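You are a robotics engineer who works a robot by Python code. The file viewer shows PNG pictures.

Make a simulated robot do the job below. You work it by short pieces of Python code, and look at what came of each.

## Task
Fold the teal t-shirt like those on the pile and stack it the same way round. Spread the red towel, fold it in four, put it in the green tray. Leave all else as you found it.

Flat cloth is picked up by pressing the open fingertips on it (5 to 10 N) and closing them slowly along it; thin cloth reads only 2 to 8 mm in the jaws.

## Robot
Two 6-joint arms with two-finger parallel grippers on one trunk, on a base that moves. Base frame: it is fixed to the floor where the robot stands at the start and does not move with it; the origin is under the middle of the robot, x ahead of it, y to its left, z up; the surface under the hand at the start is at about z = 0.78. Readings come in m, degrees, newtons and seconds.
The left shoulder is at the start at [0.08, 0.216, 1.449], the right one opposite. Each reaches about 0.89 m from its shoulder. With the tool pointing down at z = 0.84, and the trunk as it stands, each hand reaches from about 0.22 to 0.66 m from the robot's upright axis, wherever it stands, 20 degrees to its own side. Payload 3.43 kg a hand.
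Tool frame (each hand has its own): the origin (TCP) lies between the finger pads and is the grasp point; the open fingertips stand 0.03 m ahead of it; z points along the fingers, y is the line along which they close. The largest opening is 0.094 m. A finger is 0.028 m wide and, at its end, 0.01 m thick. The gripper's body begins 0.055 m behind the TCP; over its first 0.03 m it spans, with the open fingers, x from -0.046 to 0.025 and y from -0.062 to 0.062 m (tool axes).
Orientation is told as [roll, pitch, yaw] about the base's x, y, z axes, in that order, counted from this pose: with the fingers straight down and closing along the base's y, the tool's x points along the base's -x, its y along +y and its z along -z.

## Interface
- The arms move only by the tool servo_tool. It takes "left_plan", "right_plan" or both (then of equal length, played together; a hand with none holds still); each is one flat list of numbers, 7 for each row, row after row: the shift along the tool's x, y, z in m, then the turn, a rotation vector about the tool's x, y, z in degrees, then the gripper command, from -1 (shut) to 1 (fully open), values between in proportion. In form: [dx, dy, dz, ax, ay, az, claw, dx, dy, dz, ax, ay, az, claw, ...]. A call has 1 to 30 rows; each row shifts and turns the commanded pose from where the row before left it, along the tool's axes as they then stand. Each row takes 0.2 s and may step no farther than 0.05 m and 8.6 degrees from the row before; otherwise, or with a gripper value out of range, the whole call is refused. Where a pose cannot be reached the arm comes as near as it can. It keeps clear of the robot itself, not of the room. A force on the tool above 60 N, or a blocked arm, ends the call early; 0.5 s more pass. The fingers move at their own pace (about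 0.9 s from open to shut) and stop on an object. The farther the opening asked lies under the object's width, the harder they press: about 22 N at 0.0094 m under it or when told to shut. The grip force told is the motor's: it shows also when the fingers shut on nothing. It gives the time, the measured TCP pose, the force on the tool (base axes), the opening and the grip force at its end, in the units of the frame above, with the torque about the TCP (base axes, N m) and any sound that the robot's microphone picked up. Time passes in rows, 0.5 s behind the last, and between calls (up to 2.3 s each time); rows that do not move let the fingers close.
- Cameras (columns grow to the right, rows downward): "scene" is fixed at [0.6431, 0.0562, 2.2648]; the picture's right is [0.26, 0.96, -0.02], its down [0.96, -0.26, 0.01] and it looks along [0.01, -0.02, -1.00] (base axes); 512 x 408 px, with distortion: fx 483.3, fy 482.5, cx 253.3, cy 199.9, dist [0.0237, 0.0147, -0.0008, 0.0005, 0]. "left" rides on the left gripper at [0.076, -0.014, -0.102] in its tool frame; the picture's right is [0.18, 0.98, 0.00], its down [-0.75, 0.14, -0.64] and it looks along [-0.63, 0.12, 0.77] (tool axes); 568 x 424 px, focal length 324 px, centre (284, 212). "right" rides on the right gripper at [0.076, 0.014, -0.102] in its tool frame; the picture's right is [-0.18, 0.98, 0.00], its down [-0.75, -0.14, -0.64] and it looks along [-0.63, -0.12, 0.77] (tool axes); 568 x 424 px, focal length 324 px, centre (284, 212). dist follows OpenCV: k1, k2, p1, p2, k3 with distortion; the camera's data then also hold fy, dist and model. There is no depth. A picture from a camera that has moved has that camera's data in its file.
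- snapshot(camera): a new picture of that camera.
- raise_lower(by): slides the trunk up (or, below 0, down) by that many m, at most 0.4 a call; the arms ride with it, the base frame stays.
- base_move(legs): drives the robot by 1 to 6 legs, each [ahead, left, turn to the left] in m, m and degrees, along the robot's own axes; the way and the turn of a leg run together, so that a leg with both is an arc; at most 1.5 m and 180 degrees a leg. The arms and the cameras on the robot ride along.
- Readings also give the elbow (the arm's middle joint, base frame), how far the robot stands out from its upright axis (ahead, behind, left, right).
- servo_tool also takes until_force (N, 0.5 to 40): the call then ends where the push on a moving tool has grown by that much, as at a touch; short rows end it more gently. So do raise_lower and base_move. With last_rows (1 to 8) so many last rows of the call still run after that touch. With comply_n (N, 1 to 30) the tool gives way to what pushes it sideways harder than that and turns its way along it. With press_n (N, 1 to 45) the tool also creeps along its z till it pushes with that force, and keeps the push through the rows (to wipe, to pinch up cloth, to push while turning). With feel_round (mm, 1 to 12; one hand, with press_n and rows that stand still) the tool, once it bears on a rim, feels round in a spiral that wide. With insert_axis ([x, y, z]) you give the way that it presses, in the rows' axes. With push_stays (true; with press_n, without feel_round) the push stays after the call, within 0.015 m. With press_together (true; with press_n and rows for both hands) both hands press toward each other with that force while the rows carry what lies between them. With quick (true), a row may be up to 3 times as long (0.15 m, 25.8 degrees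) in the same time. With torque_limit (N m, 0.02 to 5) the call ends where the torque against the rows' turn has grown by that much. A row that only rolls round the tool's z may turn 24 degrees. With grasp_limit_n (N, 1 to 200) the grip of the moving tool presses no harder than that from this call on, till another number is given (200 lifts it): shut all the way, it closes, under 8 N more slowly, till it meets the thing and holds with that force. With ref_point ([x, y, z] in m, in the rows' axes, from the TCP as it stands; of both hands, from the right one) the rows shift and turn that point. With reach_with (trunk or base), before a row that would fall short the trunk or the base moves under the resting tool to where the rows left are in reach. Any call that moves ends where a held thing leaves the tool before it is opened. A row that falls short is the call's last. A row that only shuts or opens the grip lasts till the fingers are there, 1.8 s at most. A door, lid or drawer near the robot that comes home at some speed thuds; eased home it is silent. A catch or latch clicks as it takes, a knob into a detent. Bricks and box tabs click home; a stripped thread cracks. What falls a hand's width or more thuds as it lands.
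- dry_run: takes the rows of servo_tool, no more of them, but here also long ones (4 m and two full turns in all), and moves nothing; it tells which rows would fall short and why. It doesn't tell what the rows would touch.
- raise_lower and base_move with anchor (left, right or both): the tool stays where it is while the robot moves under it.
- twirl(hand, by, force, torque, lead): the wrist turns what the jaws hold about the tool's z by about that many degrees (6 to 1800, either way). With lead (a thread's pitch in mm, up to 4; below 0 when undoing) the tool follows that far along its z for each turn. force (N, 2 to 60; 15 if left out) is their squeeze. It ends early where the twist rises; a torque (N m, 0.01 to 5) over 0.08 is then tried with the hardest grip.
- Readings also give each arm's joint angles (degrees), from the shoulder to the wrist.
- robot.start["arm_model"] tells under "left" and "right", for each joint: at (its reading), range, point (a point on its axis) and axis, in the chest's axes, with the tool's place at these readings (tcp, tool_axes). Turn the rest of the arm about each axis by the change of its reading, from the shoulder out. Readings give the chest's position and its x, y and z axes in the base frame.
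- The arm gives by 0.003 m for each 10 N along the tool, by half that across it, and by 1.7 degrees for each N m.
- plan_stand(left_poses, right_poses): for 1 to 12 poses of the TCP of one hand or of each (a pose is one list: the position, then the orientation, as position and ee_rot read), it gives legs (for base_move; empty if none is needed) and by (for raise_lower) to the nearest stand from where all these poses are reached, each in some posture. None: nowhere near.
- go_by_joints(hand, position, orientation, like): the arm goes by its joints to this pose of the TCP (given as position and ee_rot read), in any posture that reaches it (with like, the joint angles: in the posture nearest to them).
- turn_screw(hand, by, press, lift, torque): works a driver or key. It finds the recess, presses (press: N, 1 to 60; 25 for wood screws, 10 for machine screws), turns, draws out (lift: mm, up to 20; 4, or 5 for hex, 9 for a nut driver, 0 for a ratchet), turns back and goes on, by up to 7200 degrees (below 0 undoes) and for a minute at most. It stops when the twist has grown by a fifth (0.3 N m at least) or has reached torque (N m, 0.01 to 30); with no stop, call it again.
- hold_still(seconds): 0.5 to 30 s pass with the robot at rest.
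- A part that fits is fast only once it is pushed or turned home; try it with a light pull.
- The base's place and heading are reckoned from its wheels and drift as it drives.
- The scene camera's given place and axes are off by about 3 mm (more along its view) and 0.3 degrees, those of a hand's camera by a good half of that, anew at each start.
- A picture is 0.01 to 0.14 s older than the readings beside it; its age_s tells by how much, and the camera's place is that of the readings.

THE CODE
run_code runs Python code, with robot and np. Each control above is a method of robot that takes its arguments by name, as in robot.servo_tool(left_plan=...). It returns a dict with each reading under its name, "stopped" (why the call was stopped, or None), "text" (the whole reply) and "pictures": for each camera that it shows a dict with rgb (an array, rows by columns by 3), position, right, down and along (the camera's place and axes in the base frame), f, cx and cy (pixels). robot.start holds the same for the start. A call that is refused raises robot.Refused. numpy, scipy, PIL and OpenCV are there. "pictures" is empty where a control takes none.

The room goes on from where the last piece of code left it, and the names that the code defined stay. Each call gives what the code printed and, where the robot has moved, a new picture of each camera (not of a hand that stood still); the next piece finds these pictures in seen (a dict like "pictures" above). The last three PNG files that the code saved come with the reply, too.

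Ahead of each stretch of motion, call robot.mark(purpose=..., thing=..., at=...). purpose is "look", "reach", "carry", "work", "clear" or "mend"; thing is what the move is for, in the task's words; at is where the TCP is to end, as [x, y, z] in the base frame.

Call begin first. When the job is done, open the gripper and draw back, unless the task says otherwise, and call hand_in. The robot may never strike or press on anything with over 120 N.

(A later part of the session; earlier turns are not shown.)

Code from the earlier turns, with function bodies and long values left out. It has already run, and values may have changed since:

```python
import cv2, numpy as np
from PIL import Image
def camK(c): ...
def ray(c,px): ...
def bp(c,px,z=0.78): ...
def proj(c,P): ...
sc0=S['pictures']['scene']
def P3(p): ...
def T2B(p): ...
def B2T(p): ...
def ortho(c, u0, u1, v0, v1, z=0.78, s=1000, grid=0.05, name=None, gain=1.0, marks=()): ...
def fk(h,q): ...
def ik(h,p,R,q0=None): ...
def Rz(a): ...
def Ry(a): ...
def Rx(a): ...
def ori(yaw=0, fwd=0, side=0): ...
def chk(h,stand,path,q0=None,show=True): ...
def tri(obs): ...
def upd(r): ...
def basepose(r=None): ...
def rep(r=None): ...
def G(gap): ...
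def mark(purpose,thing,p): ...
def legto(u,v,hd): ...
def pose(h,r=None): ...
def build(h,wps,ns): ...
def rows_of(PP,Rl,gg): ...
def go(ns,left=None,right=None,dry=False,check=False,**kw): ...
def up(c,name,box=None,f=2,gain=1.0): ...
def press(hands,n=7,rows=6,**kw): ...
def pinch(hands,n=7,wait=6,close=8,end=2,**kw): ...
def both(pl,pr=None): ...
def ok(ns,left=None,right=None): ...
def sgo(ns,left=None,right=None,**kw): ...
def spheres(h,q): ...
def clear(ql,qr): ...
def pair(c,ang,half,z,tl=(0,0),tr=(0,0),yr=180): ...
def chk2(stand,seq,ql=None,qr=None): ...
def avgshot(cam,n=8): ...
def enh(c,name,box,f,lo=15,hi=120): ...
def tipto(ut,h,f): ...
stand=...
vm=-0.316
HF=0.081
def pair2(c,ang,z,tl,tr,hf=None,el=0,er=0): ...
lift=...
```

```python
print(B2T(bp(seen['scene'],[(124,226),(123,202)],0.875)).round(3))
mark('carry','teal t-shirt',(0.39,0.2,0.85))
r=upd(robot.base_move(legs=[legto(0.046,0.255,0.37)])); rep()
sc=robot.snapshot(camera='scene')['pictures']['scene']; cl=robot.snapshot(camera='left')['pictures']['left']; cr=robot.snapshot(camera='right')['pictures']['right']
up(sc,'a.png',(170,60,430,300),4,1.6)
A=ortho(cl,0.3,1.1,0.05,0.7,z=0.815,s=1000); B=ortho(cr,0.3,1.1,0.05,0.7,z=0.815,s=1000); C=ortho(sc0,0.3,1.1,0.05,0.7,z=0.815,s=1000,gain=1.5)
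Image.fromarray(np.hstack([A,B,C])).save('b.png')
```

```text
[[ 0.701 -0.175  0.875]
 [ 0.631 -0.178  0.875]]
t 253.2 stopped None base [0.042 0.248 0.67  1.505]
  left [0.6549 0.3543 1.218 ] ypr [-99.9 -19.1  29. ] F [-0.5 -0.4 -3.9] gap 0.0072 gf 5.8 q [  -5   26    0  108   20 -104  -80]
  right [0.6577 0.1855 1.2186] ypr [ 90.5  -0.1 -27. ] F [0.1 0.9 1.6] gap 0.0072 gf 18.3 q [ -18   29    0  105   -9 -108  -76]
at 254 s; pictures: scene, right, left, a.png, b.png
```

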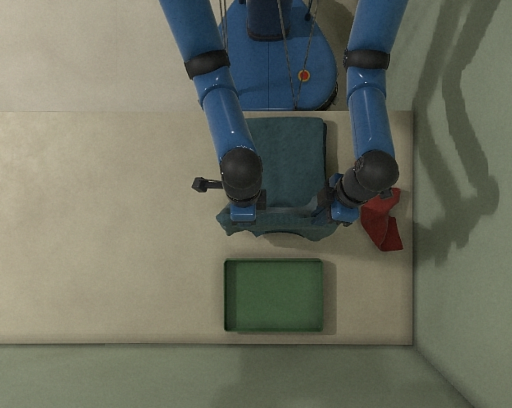

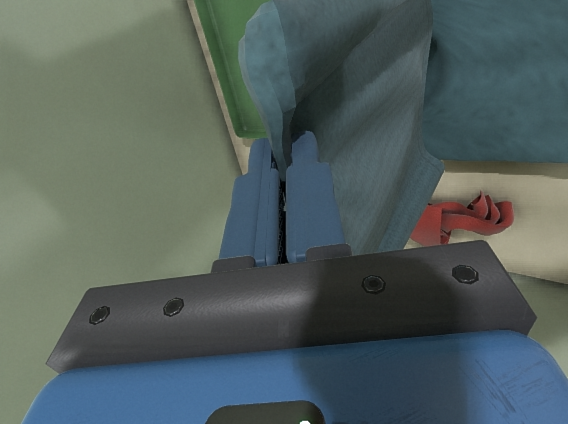

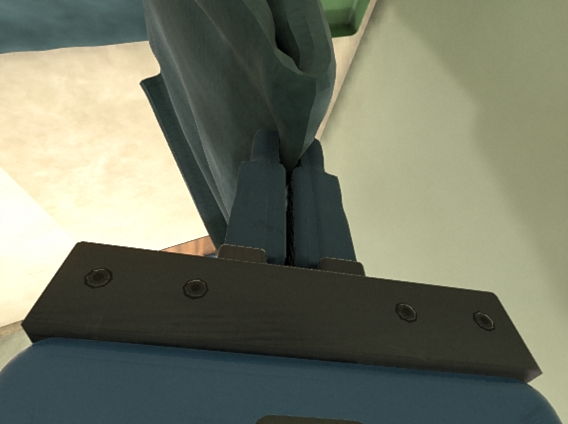

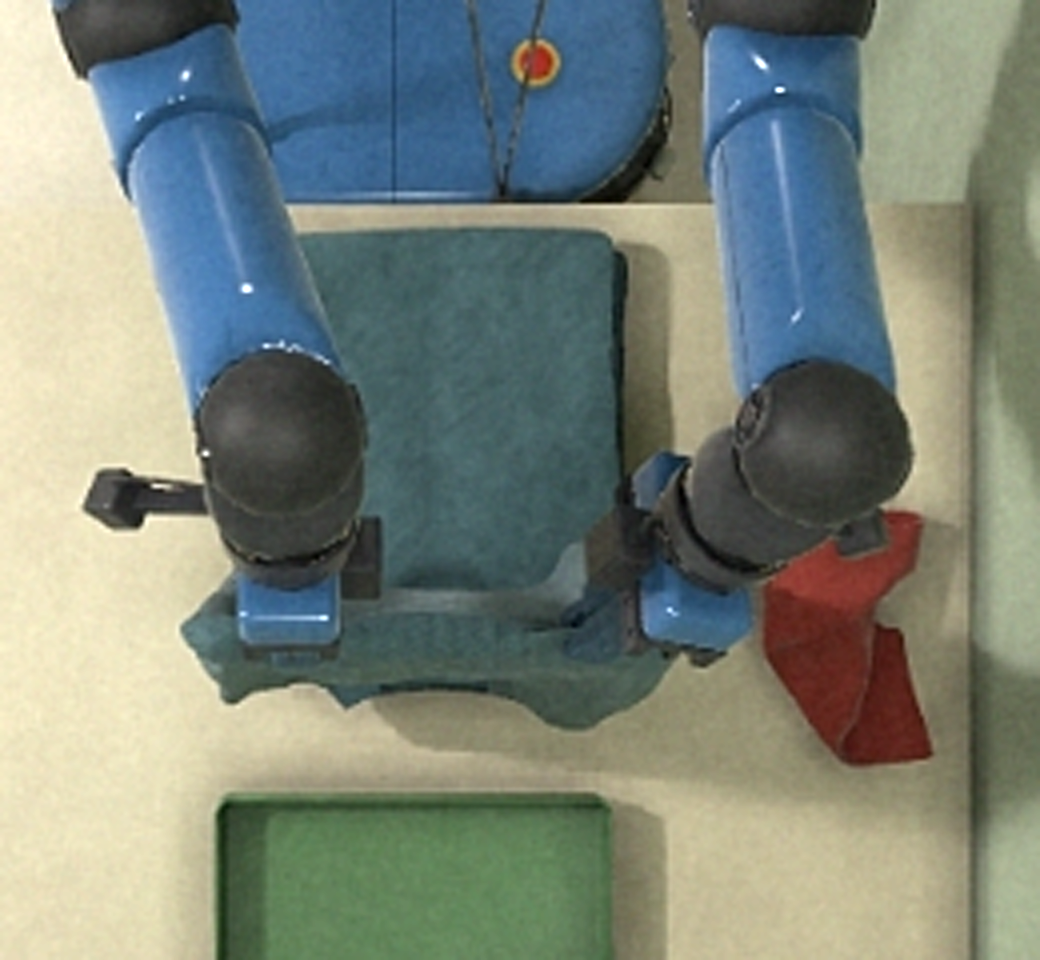

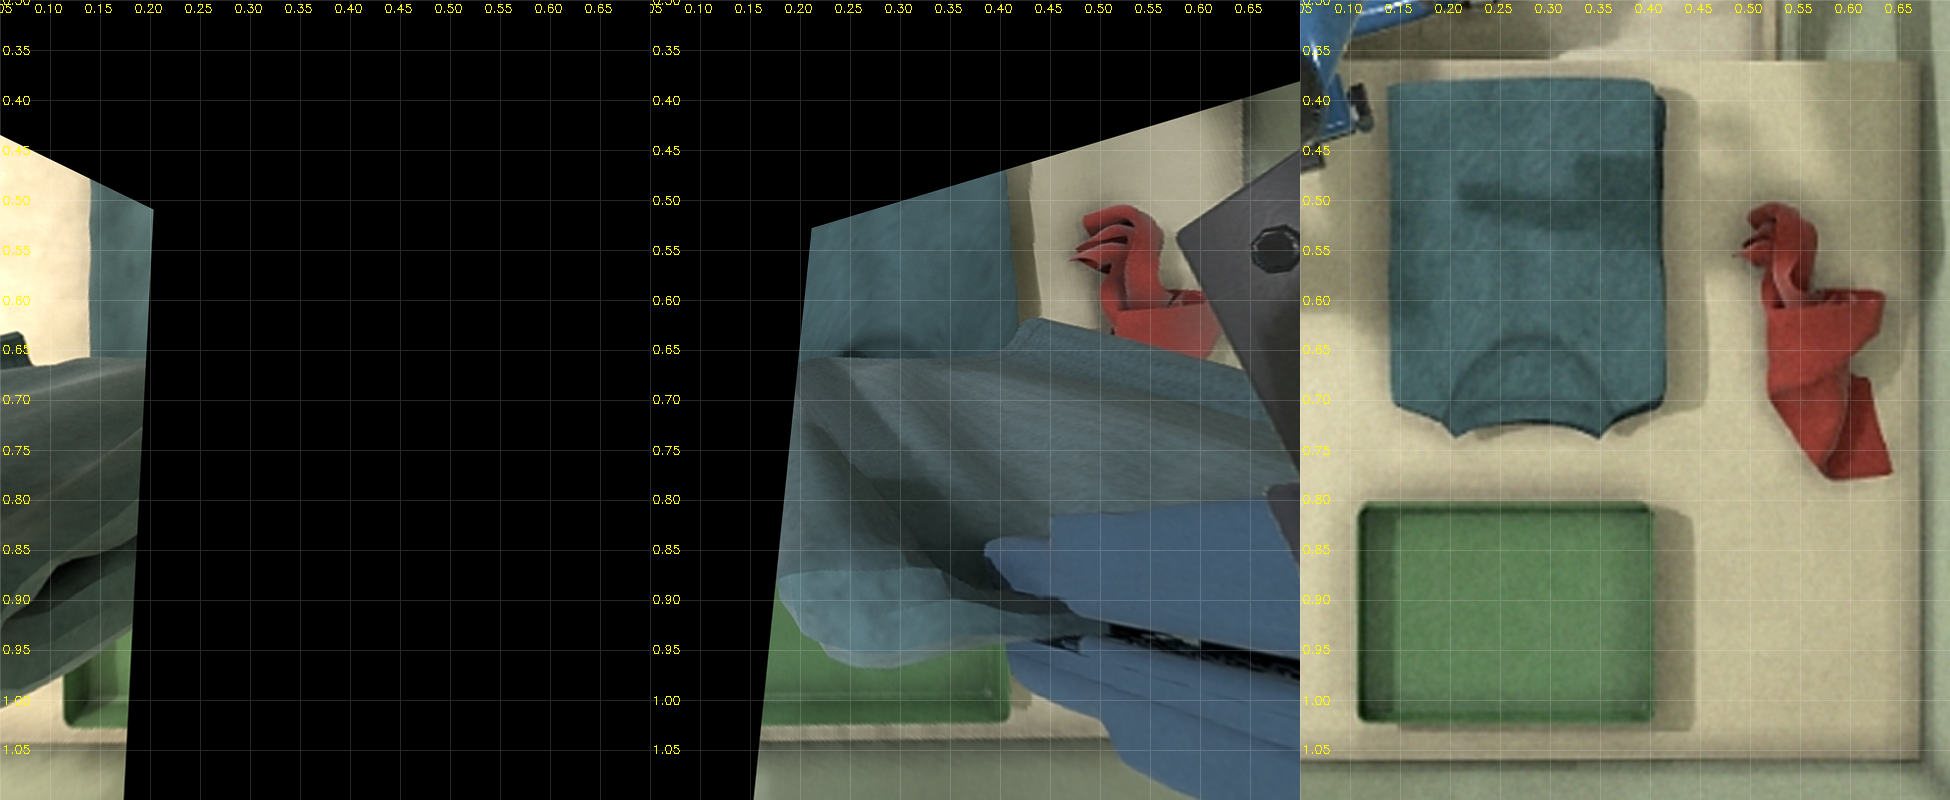

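```python
vc=0.285
prof=[(0.712,1.178,25),(0.718,1.134,23),(0.667,1.085,22),(0.548,0.969,25),(0.45,0.876,28),(0.41,0.845,28)]
seq=[pair2((u,vc),-90,z,f,f) for u,z,f in prof]
mark('carry','teal t-shirt',seq[-1][1][0])
sgo([4,3,4,8,7,4],[s[0] for s in seq],[s[1] for s in seq])
ortho(avgshot('scene',3),0.3,0.85,0.02,0.6,z=0.825,s=2000,name='c.png',gain=1.9);
```

```text
t 260.5 stopped None base [0.042 0.248 0.67  1.505]
  left [0.4017 0.3745 0.8617] ypr [-100.5  -19.5   29.9] F [ 1.2  0.1 -1. ] gap 0.0077 gf 7.1 q [  -5  -22    0   96   28  -47 -106]
  right [0.4012 0.2046 0.8632] ypr [ 90.3  -0.2 -28. ] F [1.8 1.3 2.8] gap 0.0073 gf 17.7 q [-43 -15   0  93 -22 -59 -38]
  | left joints allow a turn about the tool's z of: [60.0, -270.0]
  | right joints allow a turn about the tool's z of: [210.0, -130.0]
at 261 s; pictures: scene, right, left, c.png
```

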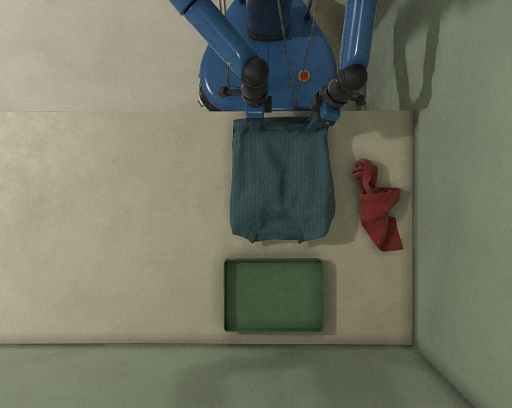

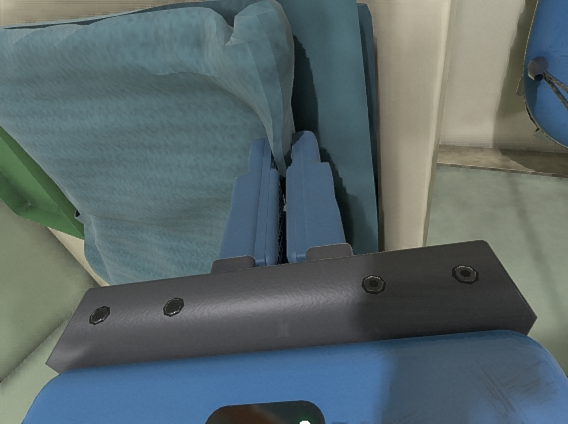

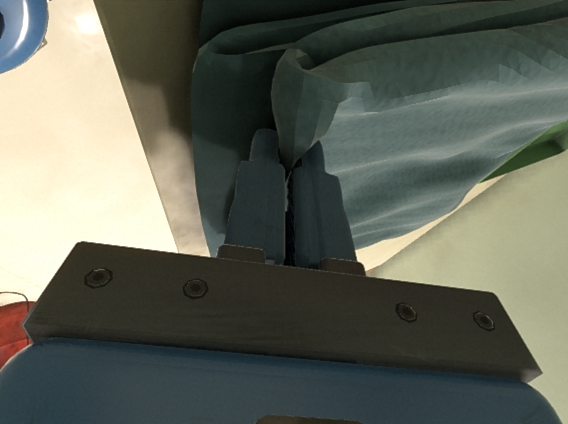

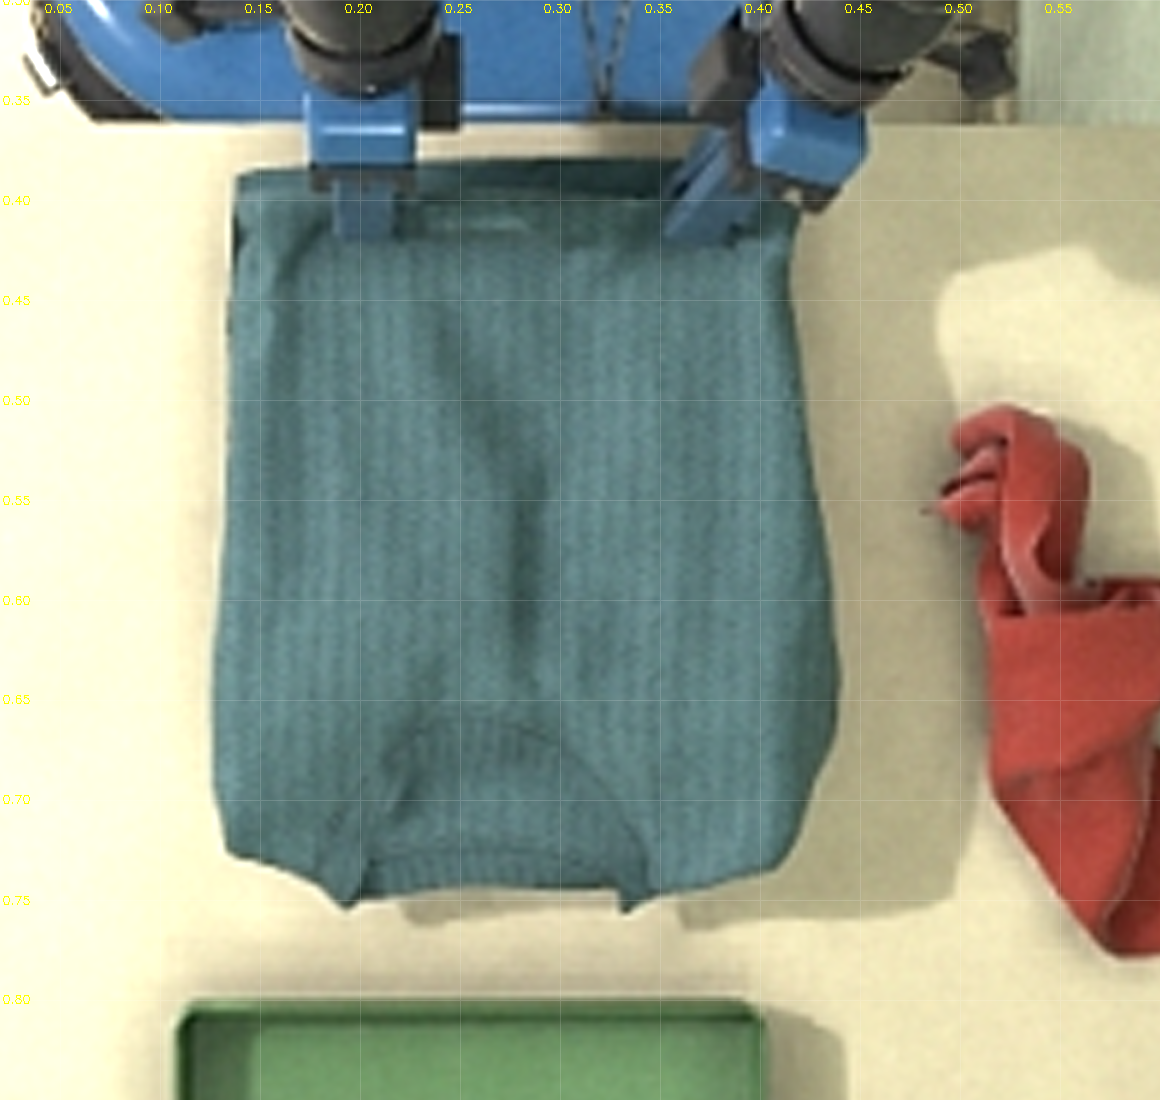

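```python
s=pair2((0.394,0.284),-90,0.833,28,28)
mark('carry','teal t-shirt',s[1][0])
sgo([4],[s[0]],[s[1]])
up(robot.snapshot(camera='left')['pictures']['left'],'a.png',(150,0,568,290),3,1.8)
ortho(avgshot('scene',3),0.3,0.85,0.02,0.6,z=0.83,s=2000,name='c.png',gain=1.9);
```

```text
t 262.1 stopped None base [0.042 0.248 0.67  1.505]
  left [0.3884 0.3726 0.8545] ypr [-101.3  -19.    31. ] F [ 5.2 -0.1  9.1] gap 0.0081 gf 21.8 q [  -6  -24    0   95   29  -44 -107]
  right [0.3864 0.2051 0.8545] ypr [ 89.9   0.1 -29.1] F [ 2.7  2.4 11.8] gap 0.0092 gf 22.2 q [-46 -16   0  92 -25 -58 -32]
  | left joints allow a turn about the tool's z of: [60.0, -280.0]
  | right joints allow a turn about the tool's z of: [200.0, -140.0]
at 262 s; pictures: scene, right, left, a.png, c.png
```

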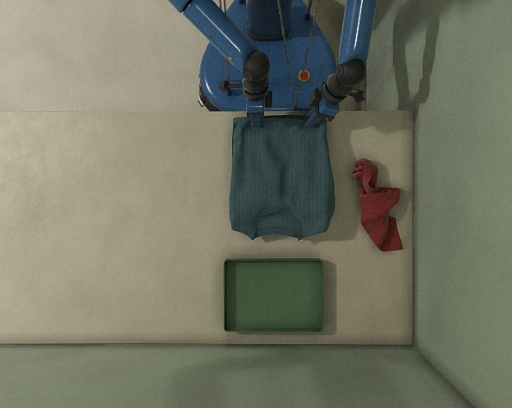

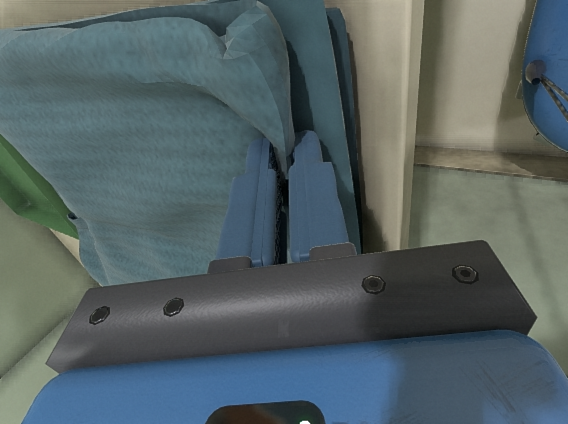

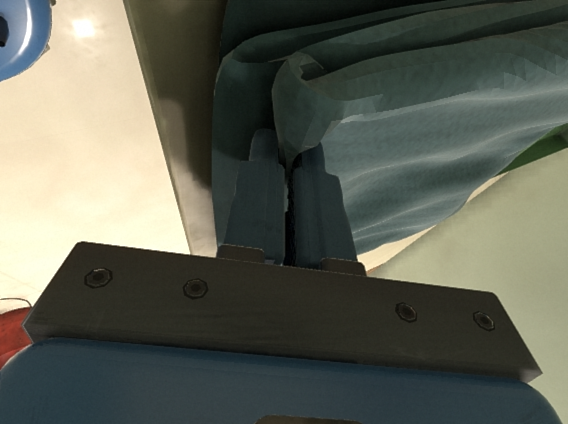

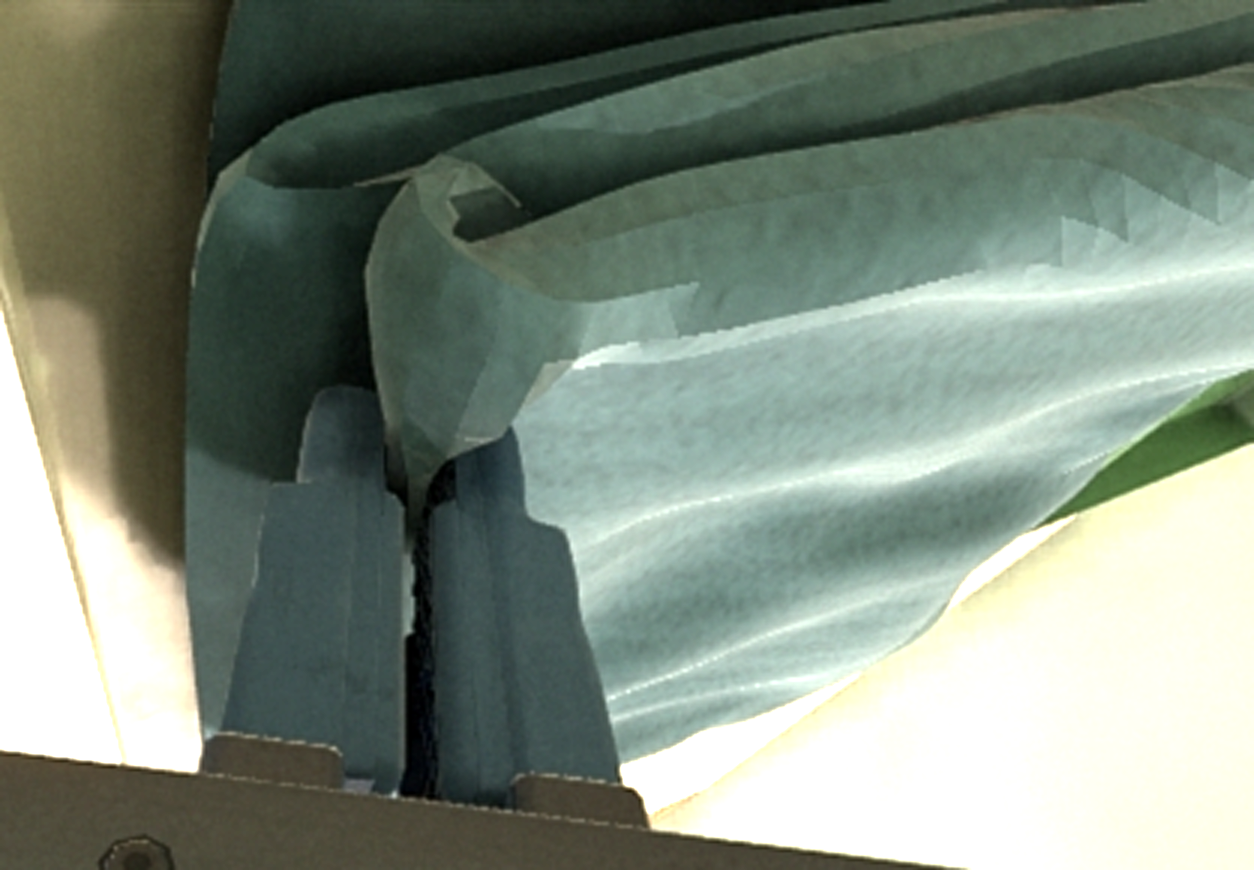

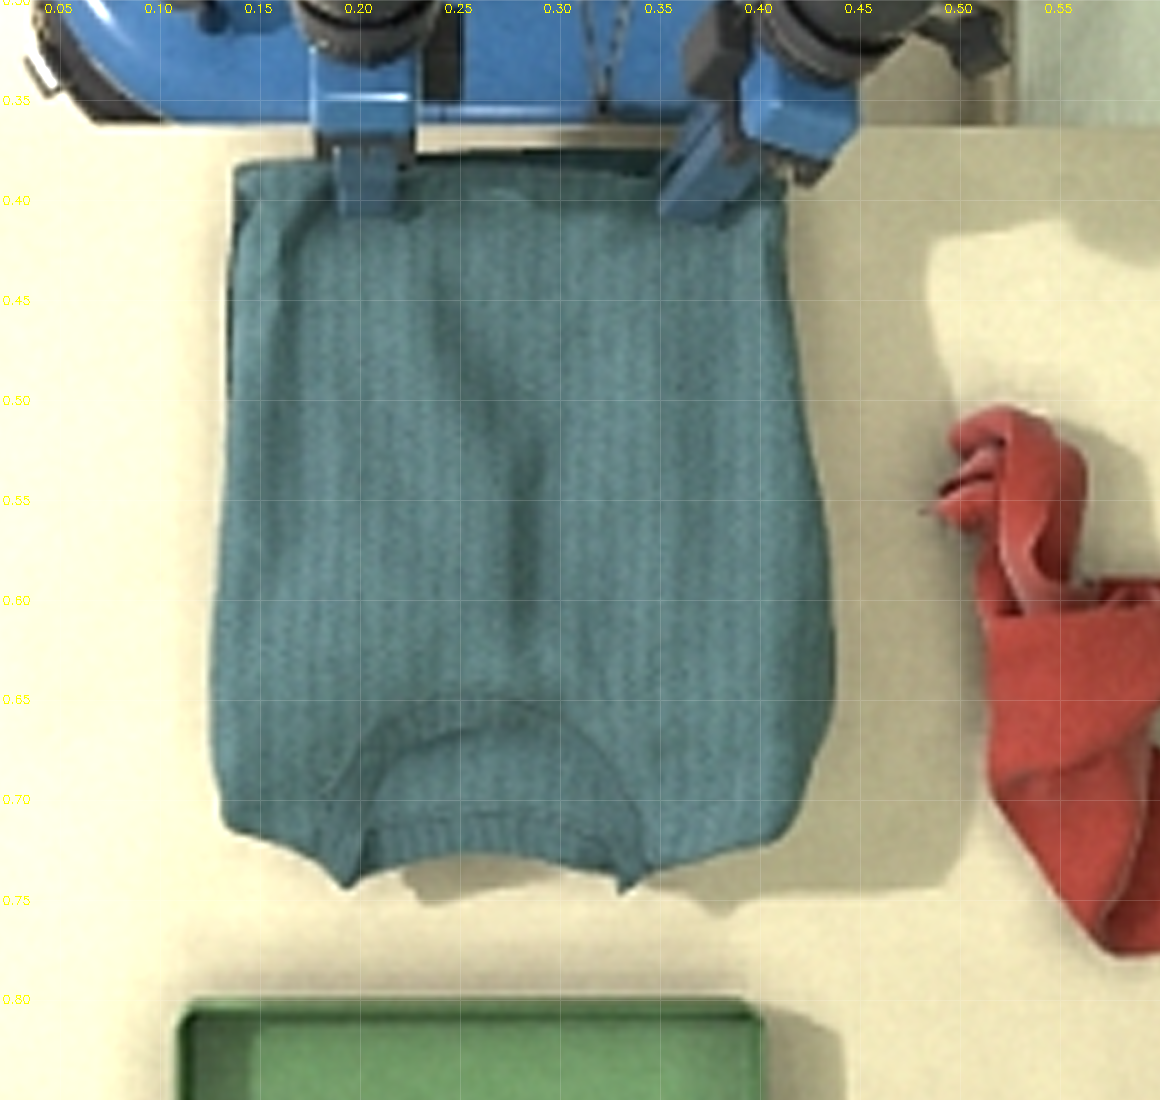

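```python
pl,Rl=pose('left'); pr,Rr=pose('right')
mark('clear','teal t-shirt',pr+[0,0,0.09])
sgo([1,3,4],left=[(pl+[0,0,0.005],Rl),(pl+[0.0,0,0.014],Rl,0.035),(pl+[0.01,0.02,0.10],ori(-90,20,-10),0.05)],
            right=[(pr+[0,0,0.005],Rr),(pr+[0.0,0,0.014],Rr,0.035),(pr+[0.01,-0.02,0.10],ori(90,20),0.05)])
up(robot.snapshot(camera='left')['pictures']['left'],'a.png',(150,0,568,330),3,1.6)
up(robot.snapshot(camera='right')['pictures']['right'],'b.png',(0,0,420,330),3,1.3)
ortho(avgshot('scene',3),0.3,0.85,0.02,0.72,z=0.83,s=2000,name='c.png',gain=1.9);
```

```text
t 264.2 stopped None base [0.042 0.248 0.67  1.504]
  left [0.3969 0.3927 0.9496] ypr [-89.6 -10.1  18.6] F [ 0.6 -0.2 -2.9] gap 0.0495 gf 0.0 q [-11 -23   0 117   6 -74 -78]
  right [0.3956 0.1834 0.9502] ypr [ 90.2   0.  -19.2] F [-1.2  0.5  0.3] gap 0.0501 gf 0.1 q [-36 -17   0 113 -12 -81 -53]
  | left joints allow a turn about the tool's z of: [90.0, -250.0]
  | right joints allow a turn about the tool's z of: [220.0, -120.0]
at 264 s; pictures: scene, right, left, a.png, b.png, c.png
```

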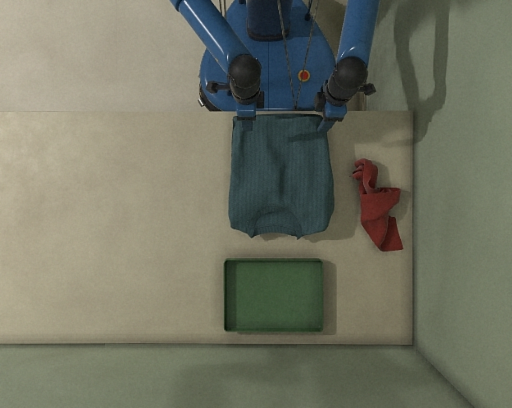

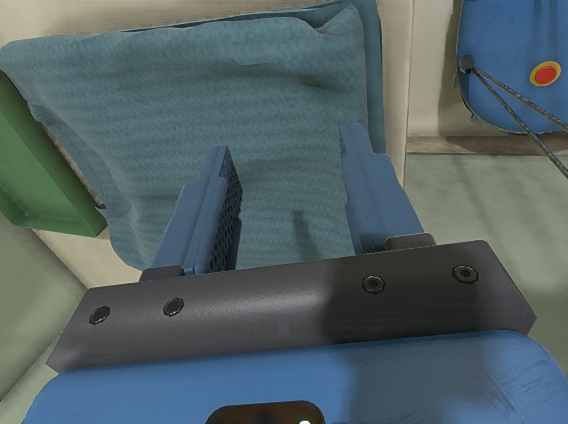

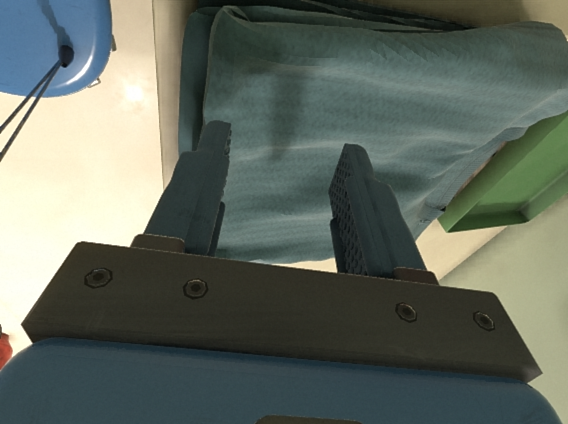

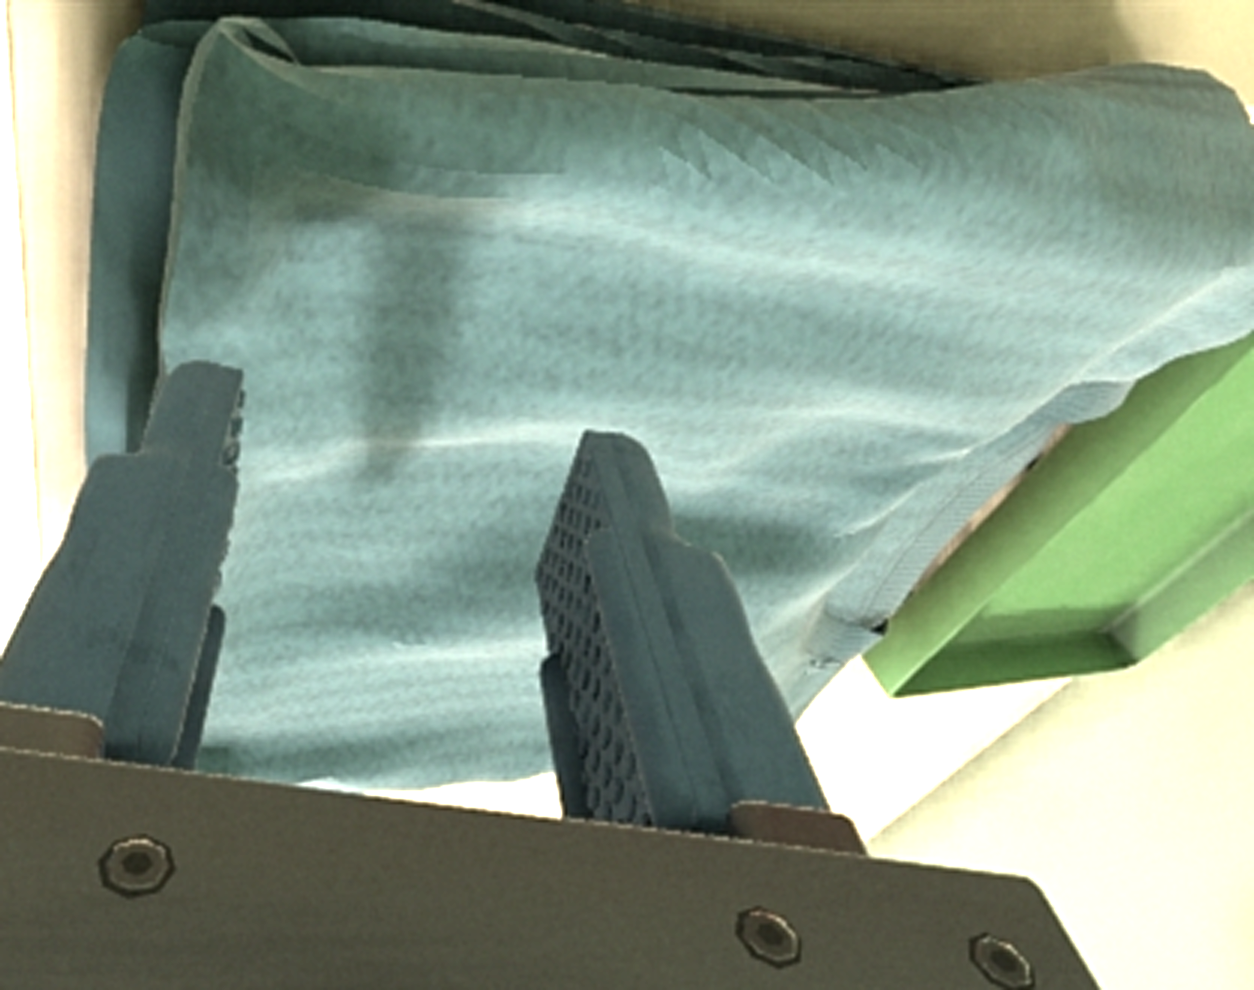

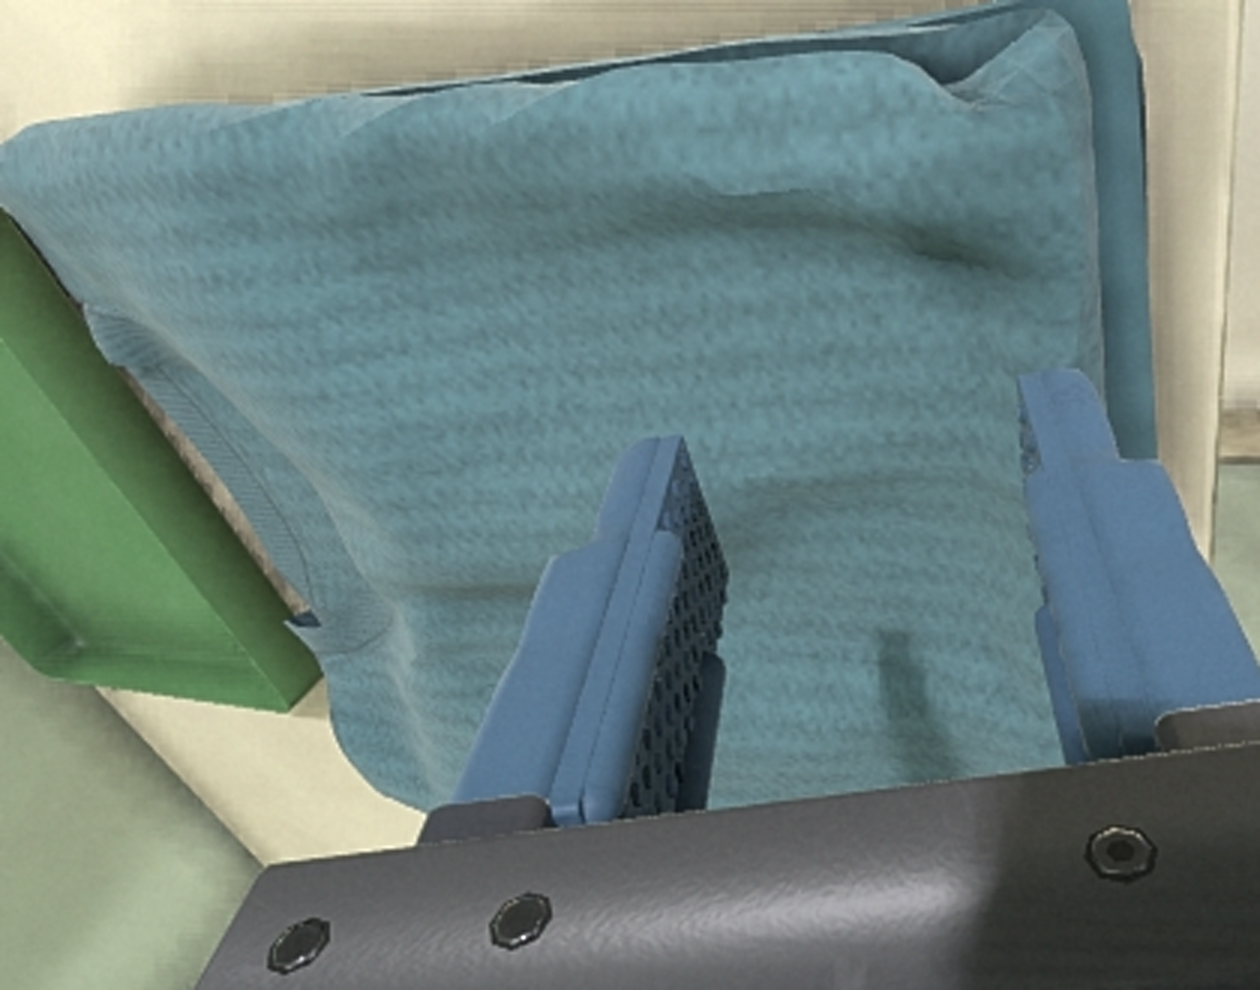

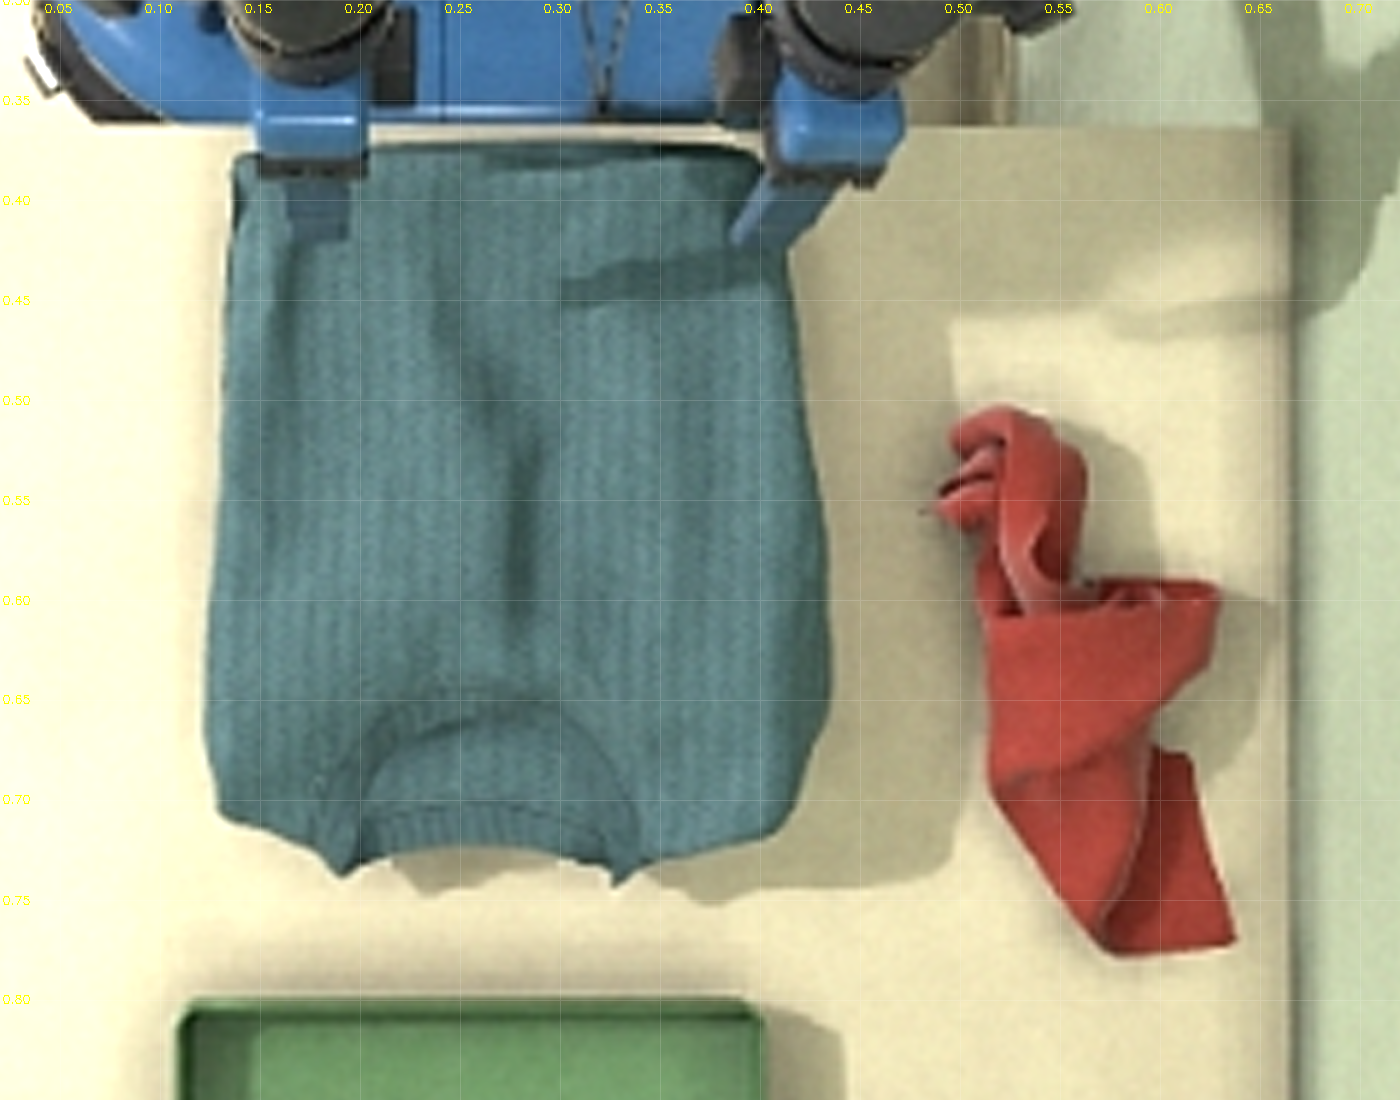

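```python
mark('reach','red towel',(0.74,0.61,0.815))
sgo([11],left=[((0.53,0.52,0.97),ori(-5,5),0.05)])
cl=avgshot('left',3); up(cl,'a.png',None,2.5,1.3)
enh(avgshot('scene',8),'b.png',(335,145,420,260),10,10,150)
```

```text
t 266.9 stopped None base [0.042 0.248 0.67  1.505]
  left [0.5303 0.5193 0.9705] ypr [-5.2 -5.   0.6] F [-0.   0.5 -0.6] gap 0.0495 gf 0.0 q [  7   6   0  95   1 -96 -13]
  right [0.3959 0.1836 0.9499] ypr [ 90.2   0.1 -18.8] F [-1.   0.2  0.6] gap 0.0501 gf 0.0 q [-36 -17   0 113 -11 -81 -53]
  | left joints allow a turn about the tool's z of: [160.0, -180.0]
at 267 s; pictures: scene, left, a.png, b.png
```

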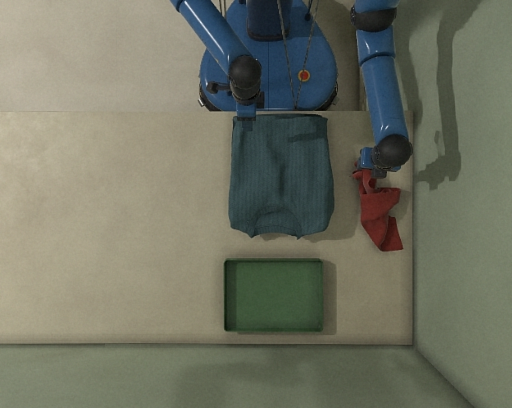

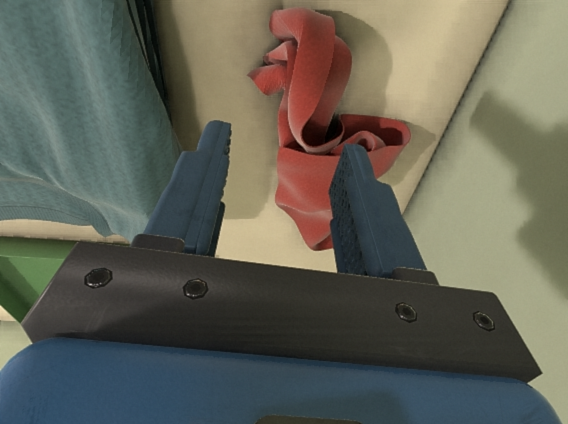

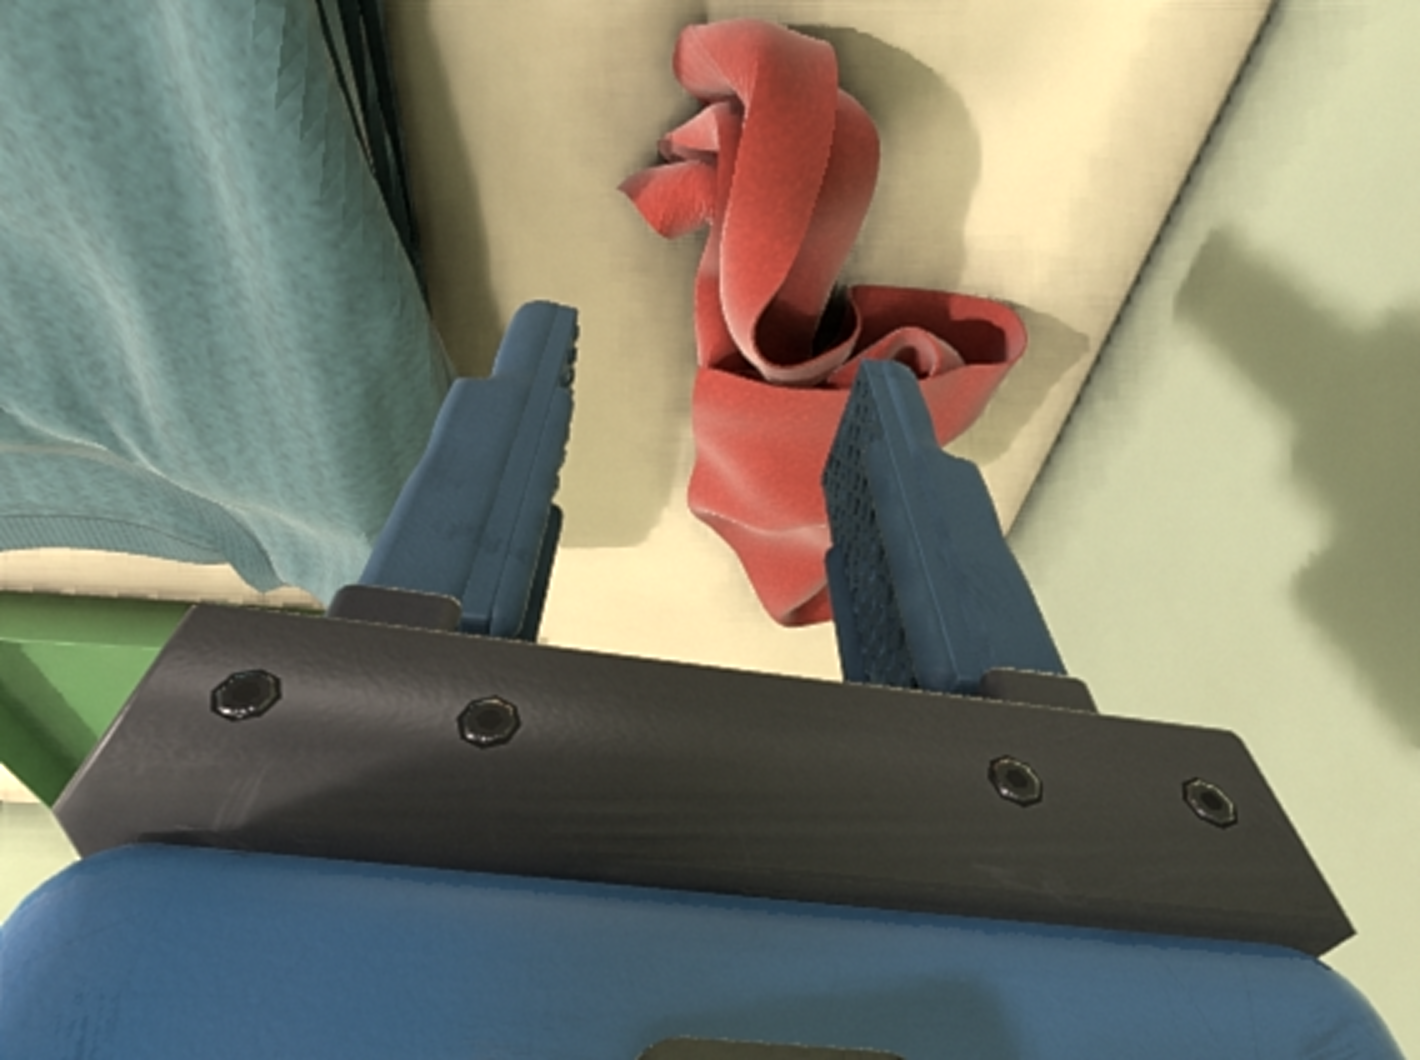

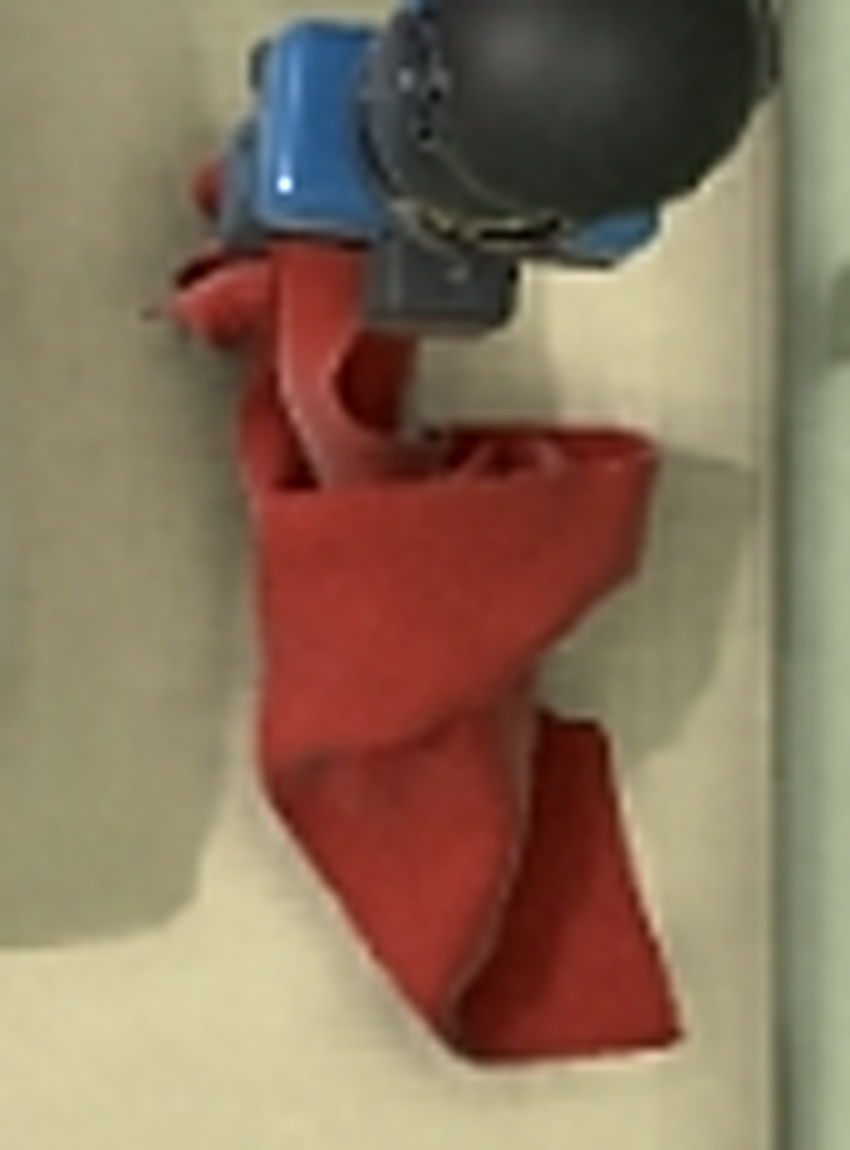

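```python
import inspect
rep()
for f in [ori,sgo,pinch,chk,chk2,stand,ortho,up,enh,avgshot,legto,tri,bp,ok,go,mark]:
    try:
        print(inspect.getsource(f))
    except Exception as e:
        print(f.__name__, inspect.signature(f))
s=avgshot('scene',6)
l=avgshot('left',4)
print(type(s), s.keys() if hasattr(s,'keys') else None)
```

```text
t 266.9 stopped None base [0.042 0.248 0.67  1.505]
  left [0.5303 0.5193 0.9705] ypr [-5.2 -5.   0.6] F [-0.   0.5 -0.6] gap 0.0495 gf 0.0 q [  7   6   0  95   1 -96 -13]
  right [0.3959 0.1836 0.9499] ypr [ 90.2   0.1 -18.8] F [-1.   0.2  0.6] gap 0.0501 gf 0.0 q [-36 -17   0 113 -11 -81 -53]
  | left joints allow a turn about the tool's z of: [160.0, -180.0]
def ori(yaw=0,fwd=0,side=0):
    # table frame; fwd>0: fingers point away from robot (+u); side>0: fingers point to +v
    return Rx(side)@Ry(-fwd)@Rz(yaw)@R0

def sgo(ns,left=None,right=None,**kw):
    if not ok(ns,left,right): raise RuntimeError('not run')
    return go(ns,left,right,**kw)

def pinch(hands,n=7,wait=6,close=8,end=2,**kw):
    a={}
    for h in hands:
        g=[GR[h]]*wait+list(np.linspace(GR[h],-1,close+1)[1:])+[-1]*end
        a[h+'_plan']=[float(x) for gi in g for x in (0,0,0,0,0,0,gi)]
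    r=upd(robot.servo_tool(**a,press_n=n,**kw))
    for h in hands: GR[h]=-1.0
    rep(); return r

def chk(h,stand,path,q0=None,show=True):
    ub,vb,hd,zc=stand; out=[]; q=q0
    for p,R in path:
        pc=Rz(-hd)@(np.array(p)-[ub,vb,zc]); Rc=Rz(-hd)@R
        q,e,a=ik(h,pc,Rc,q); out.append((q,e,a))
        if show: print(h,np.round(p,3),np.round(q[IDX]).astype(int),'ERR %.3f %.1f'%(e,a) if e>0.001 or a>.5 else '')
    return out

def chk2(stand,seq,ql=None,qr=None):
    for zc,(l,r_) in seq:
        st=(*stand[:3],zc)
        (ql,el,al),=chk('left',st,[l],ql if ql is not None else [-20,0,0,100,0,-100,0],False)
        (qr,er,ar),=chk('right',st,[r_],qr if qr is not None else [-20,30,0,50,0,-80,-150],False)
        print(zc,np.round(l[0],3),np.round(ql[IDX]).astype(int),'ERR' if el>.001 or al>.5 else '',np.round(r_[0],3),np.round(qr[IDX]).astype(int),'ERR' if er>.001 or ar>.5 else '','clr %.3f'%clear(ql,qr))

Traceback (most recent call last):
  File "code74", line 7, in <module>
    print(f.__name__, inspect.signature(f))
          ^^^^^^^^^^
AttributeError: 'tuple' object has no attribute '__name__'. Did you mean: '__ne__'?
at 267 s; pictures: none, as the robot has not moved
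```

```python
sc=avgshot('scene',8)
lc=avgshot('left',6)
up(sc,'a_scene.png',None,2)
up(lc,'a_left.png',None,2,1.3)
ortho(sc,0.40,0.90,0.35,0.75,0.79,2000,0.05,'a_ortho.png',1.3)
```

```text
at 267 s; pictures: a_scene.png, a_left.png, a_ortho.png
```

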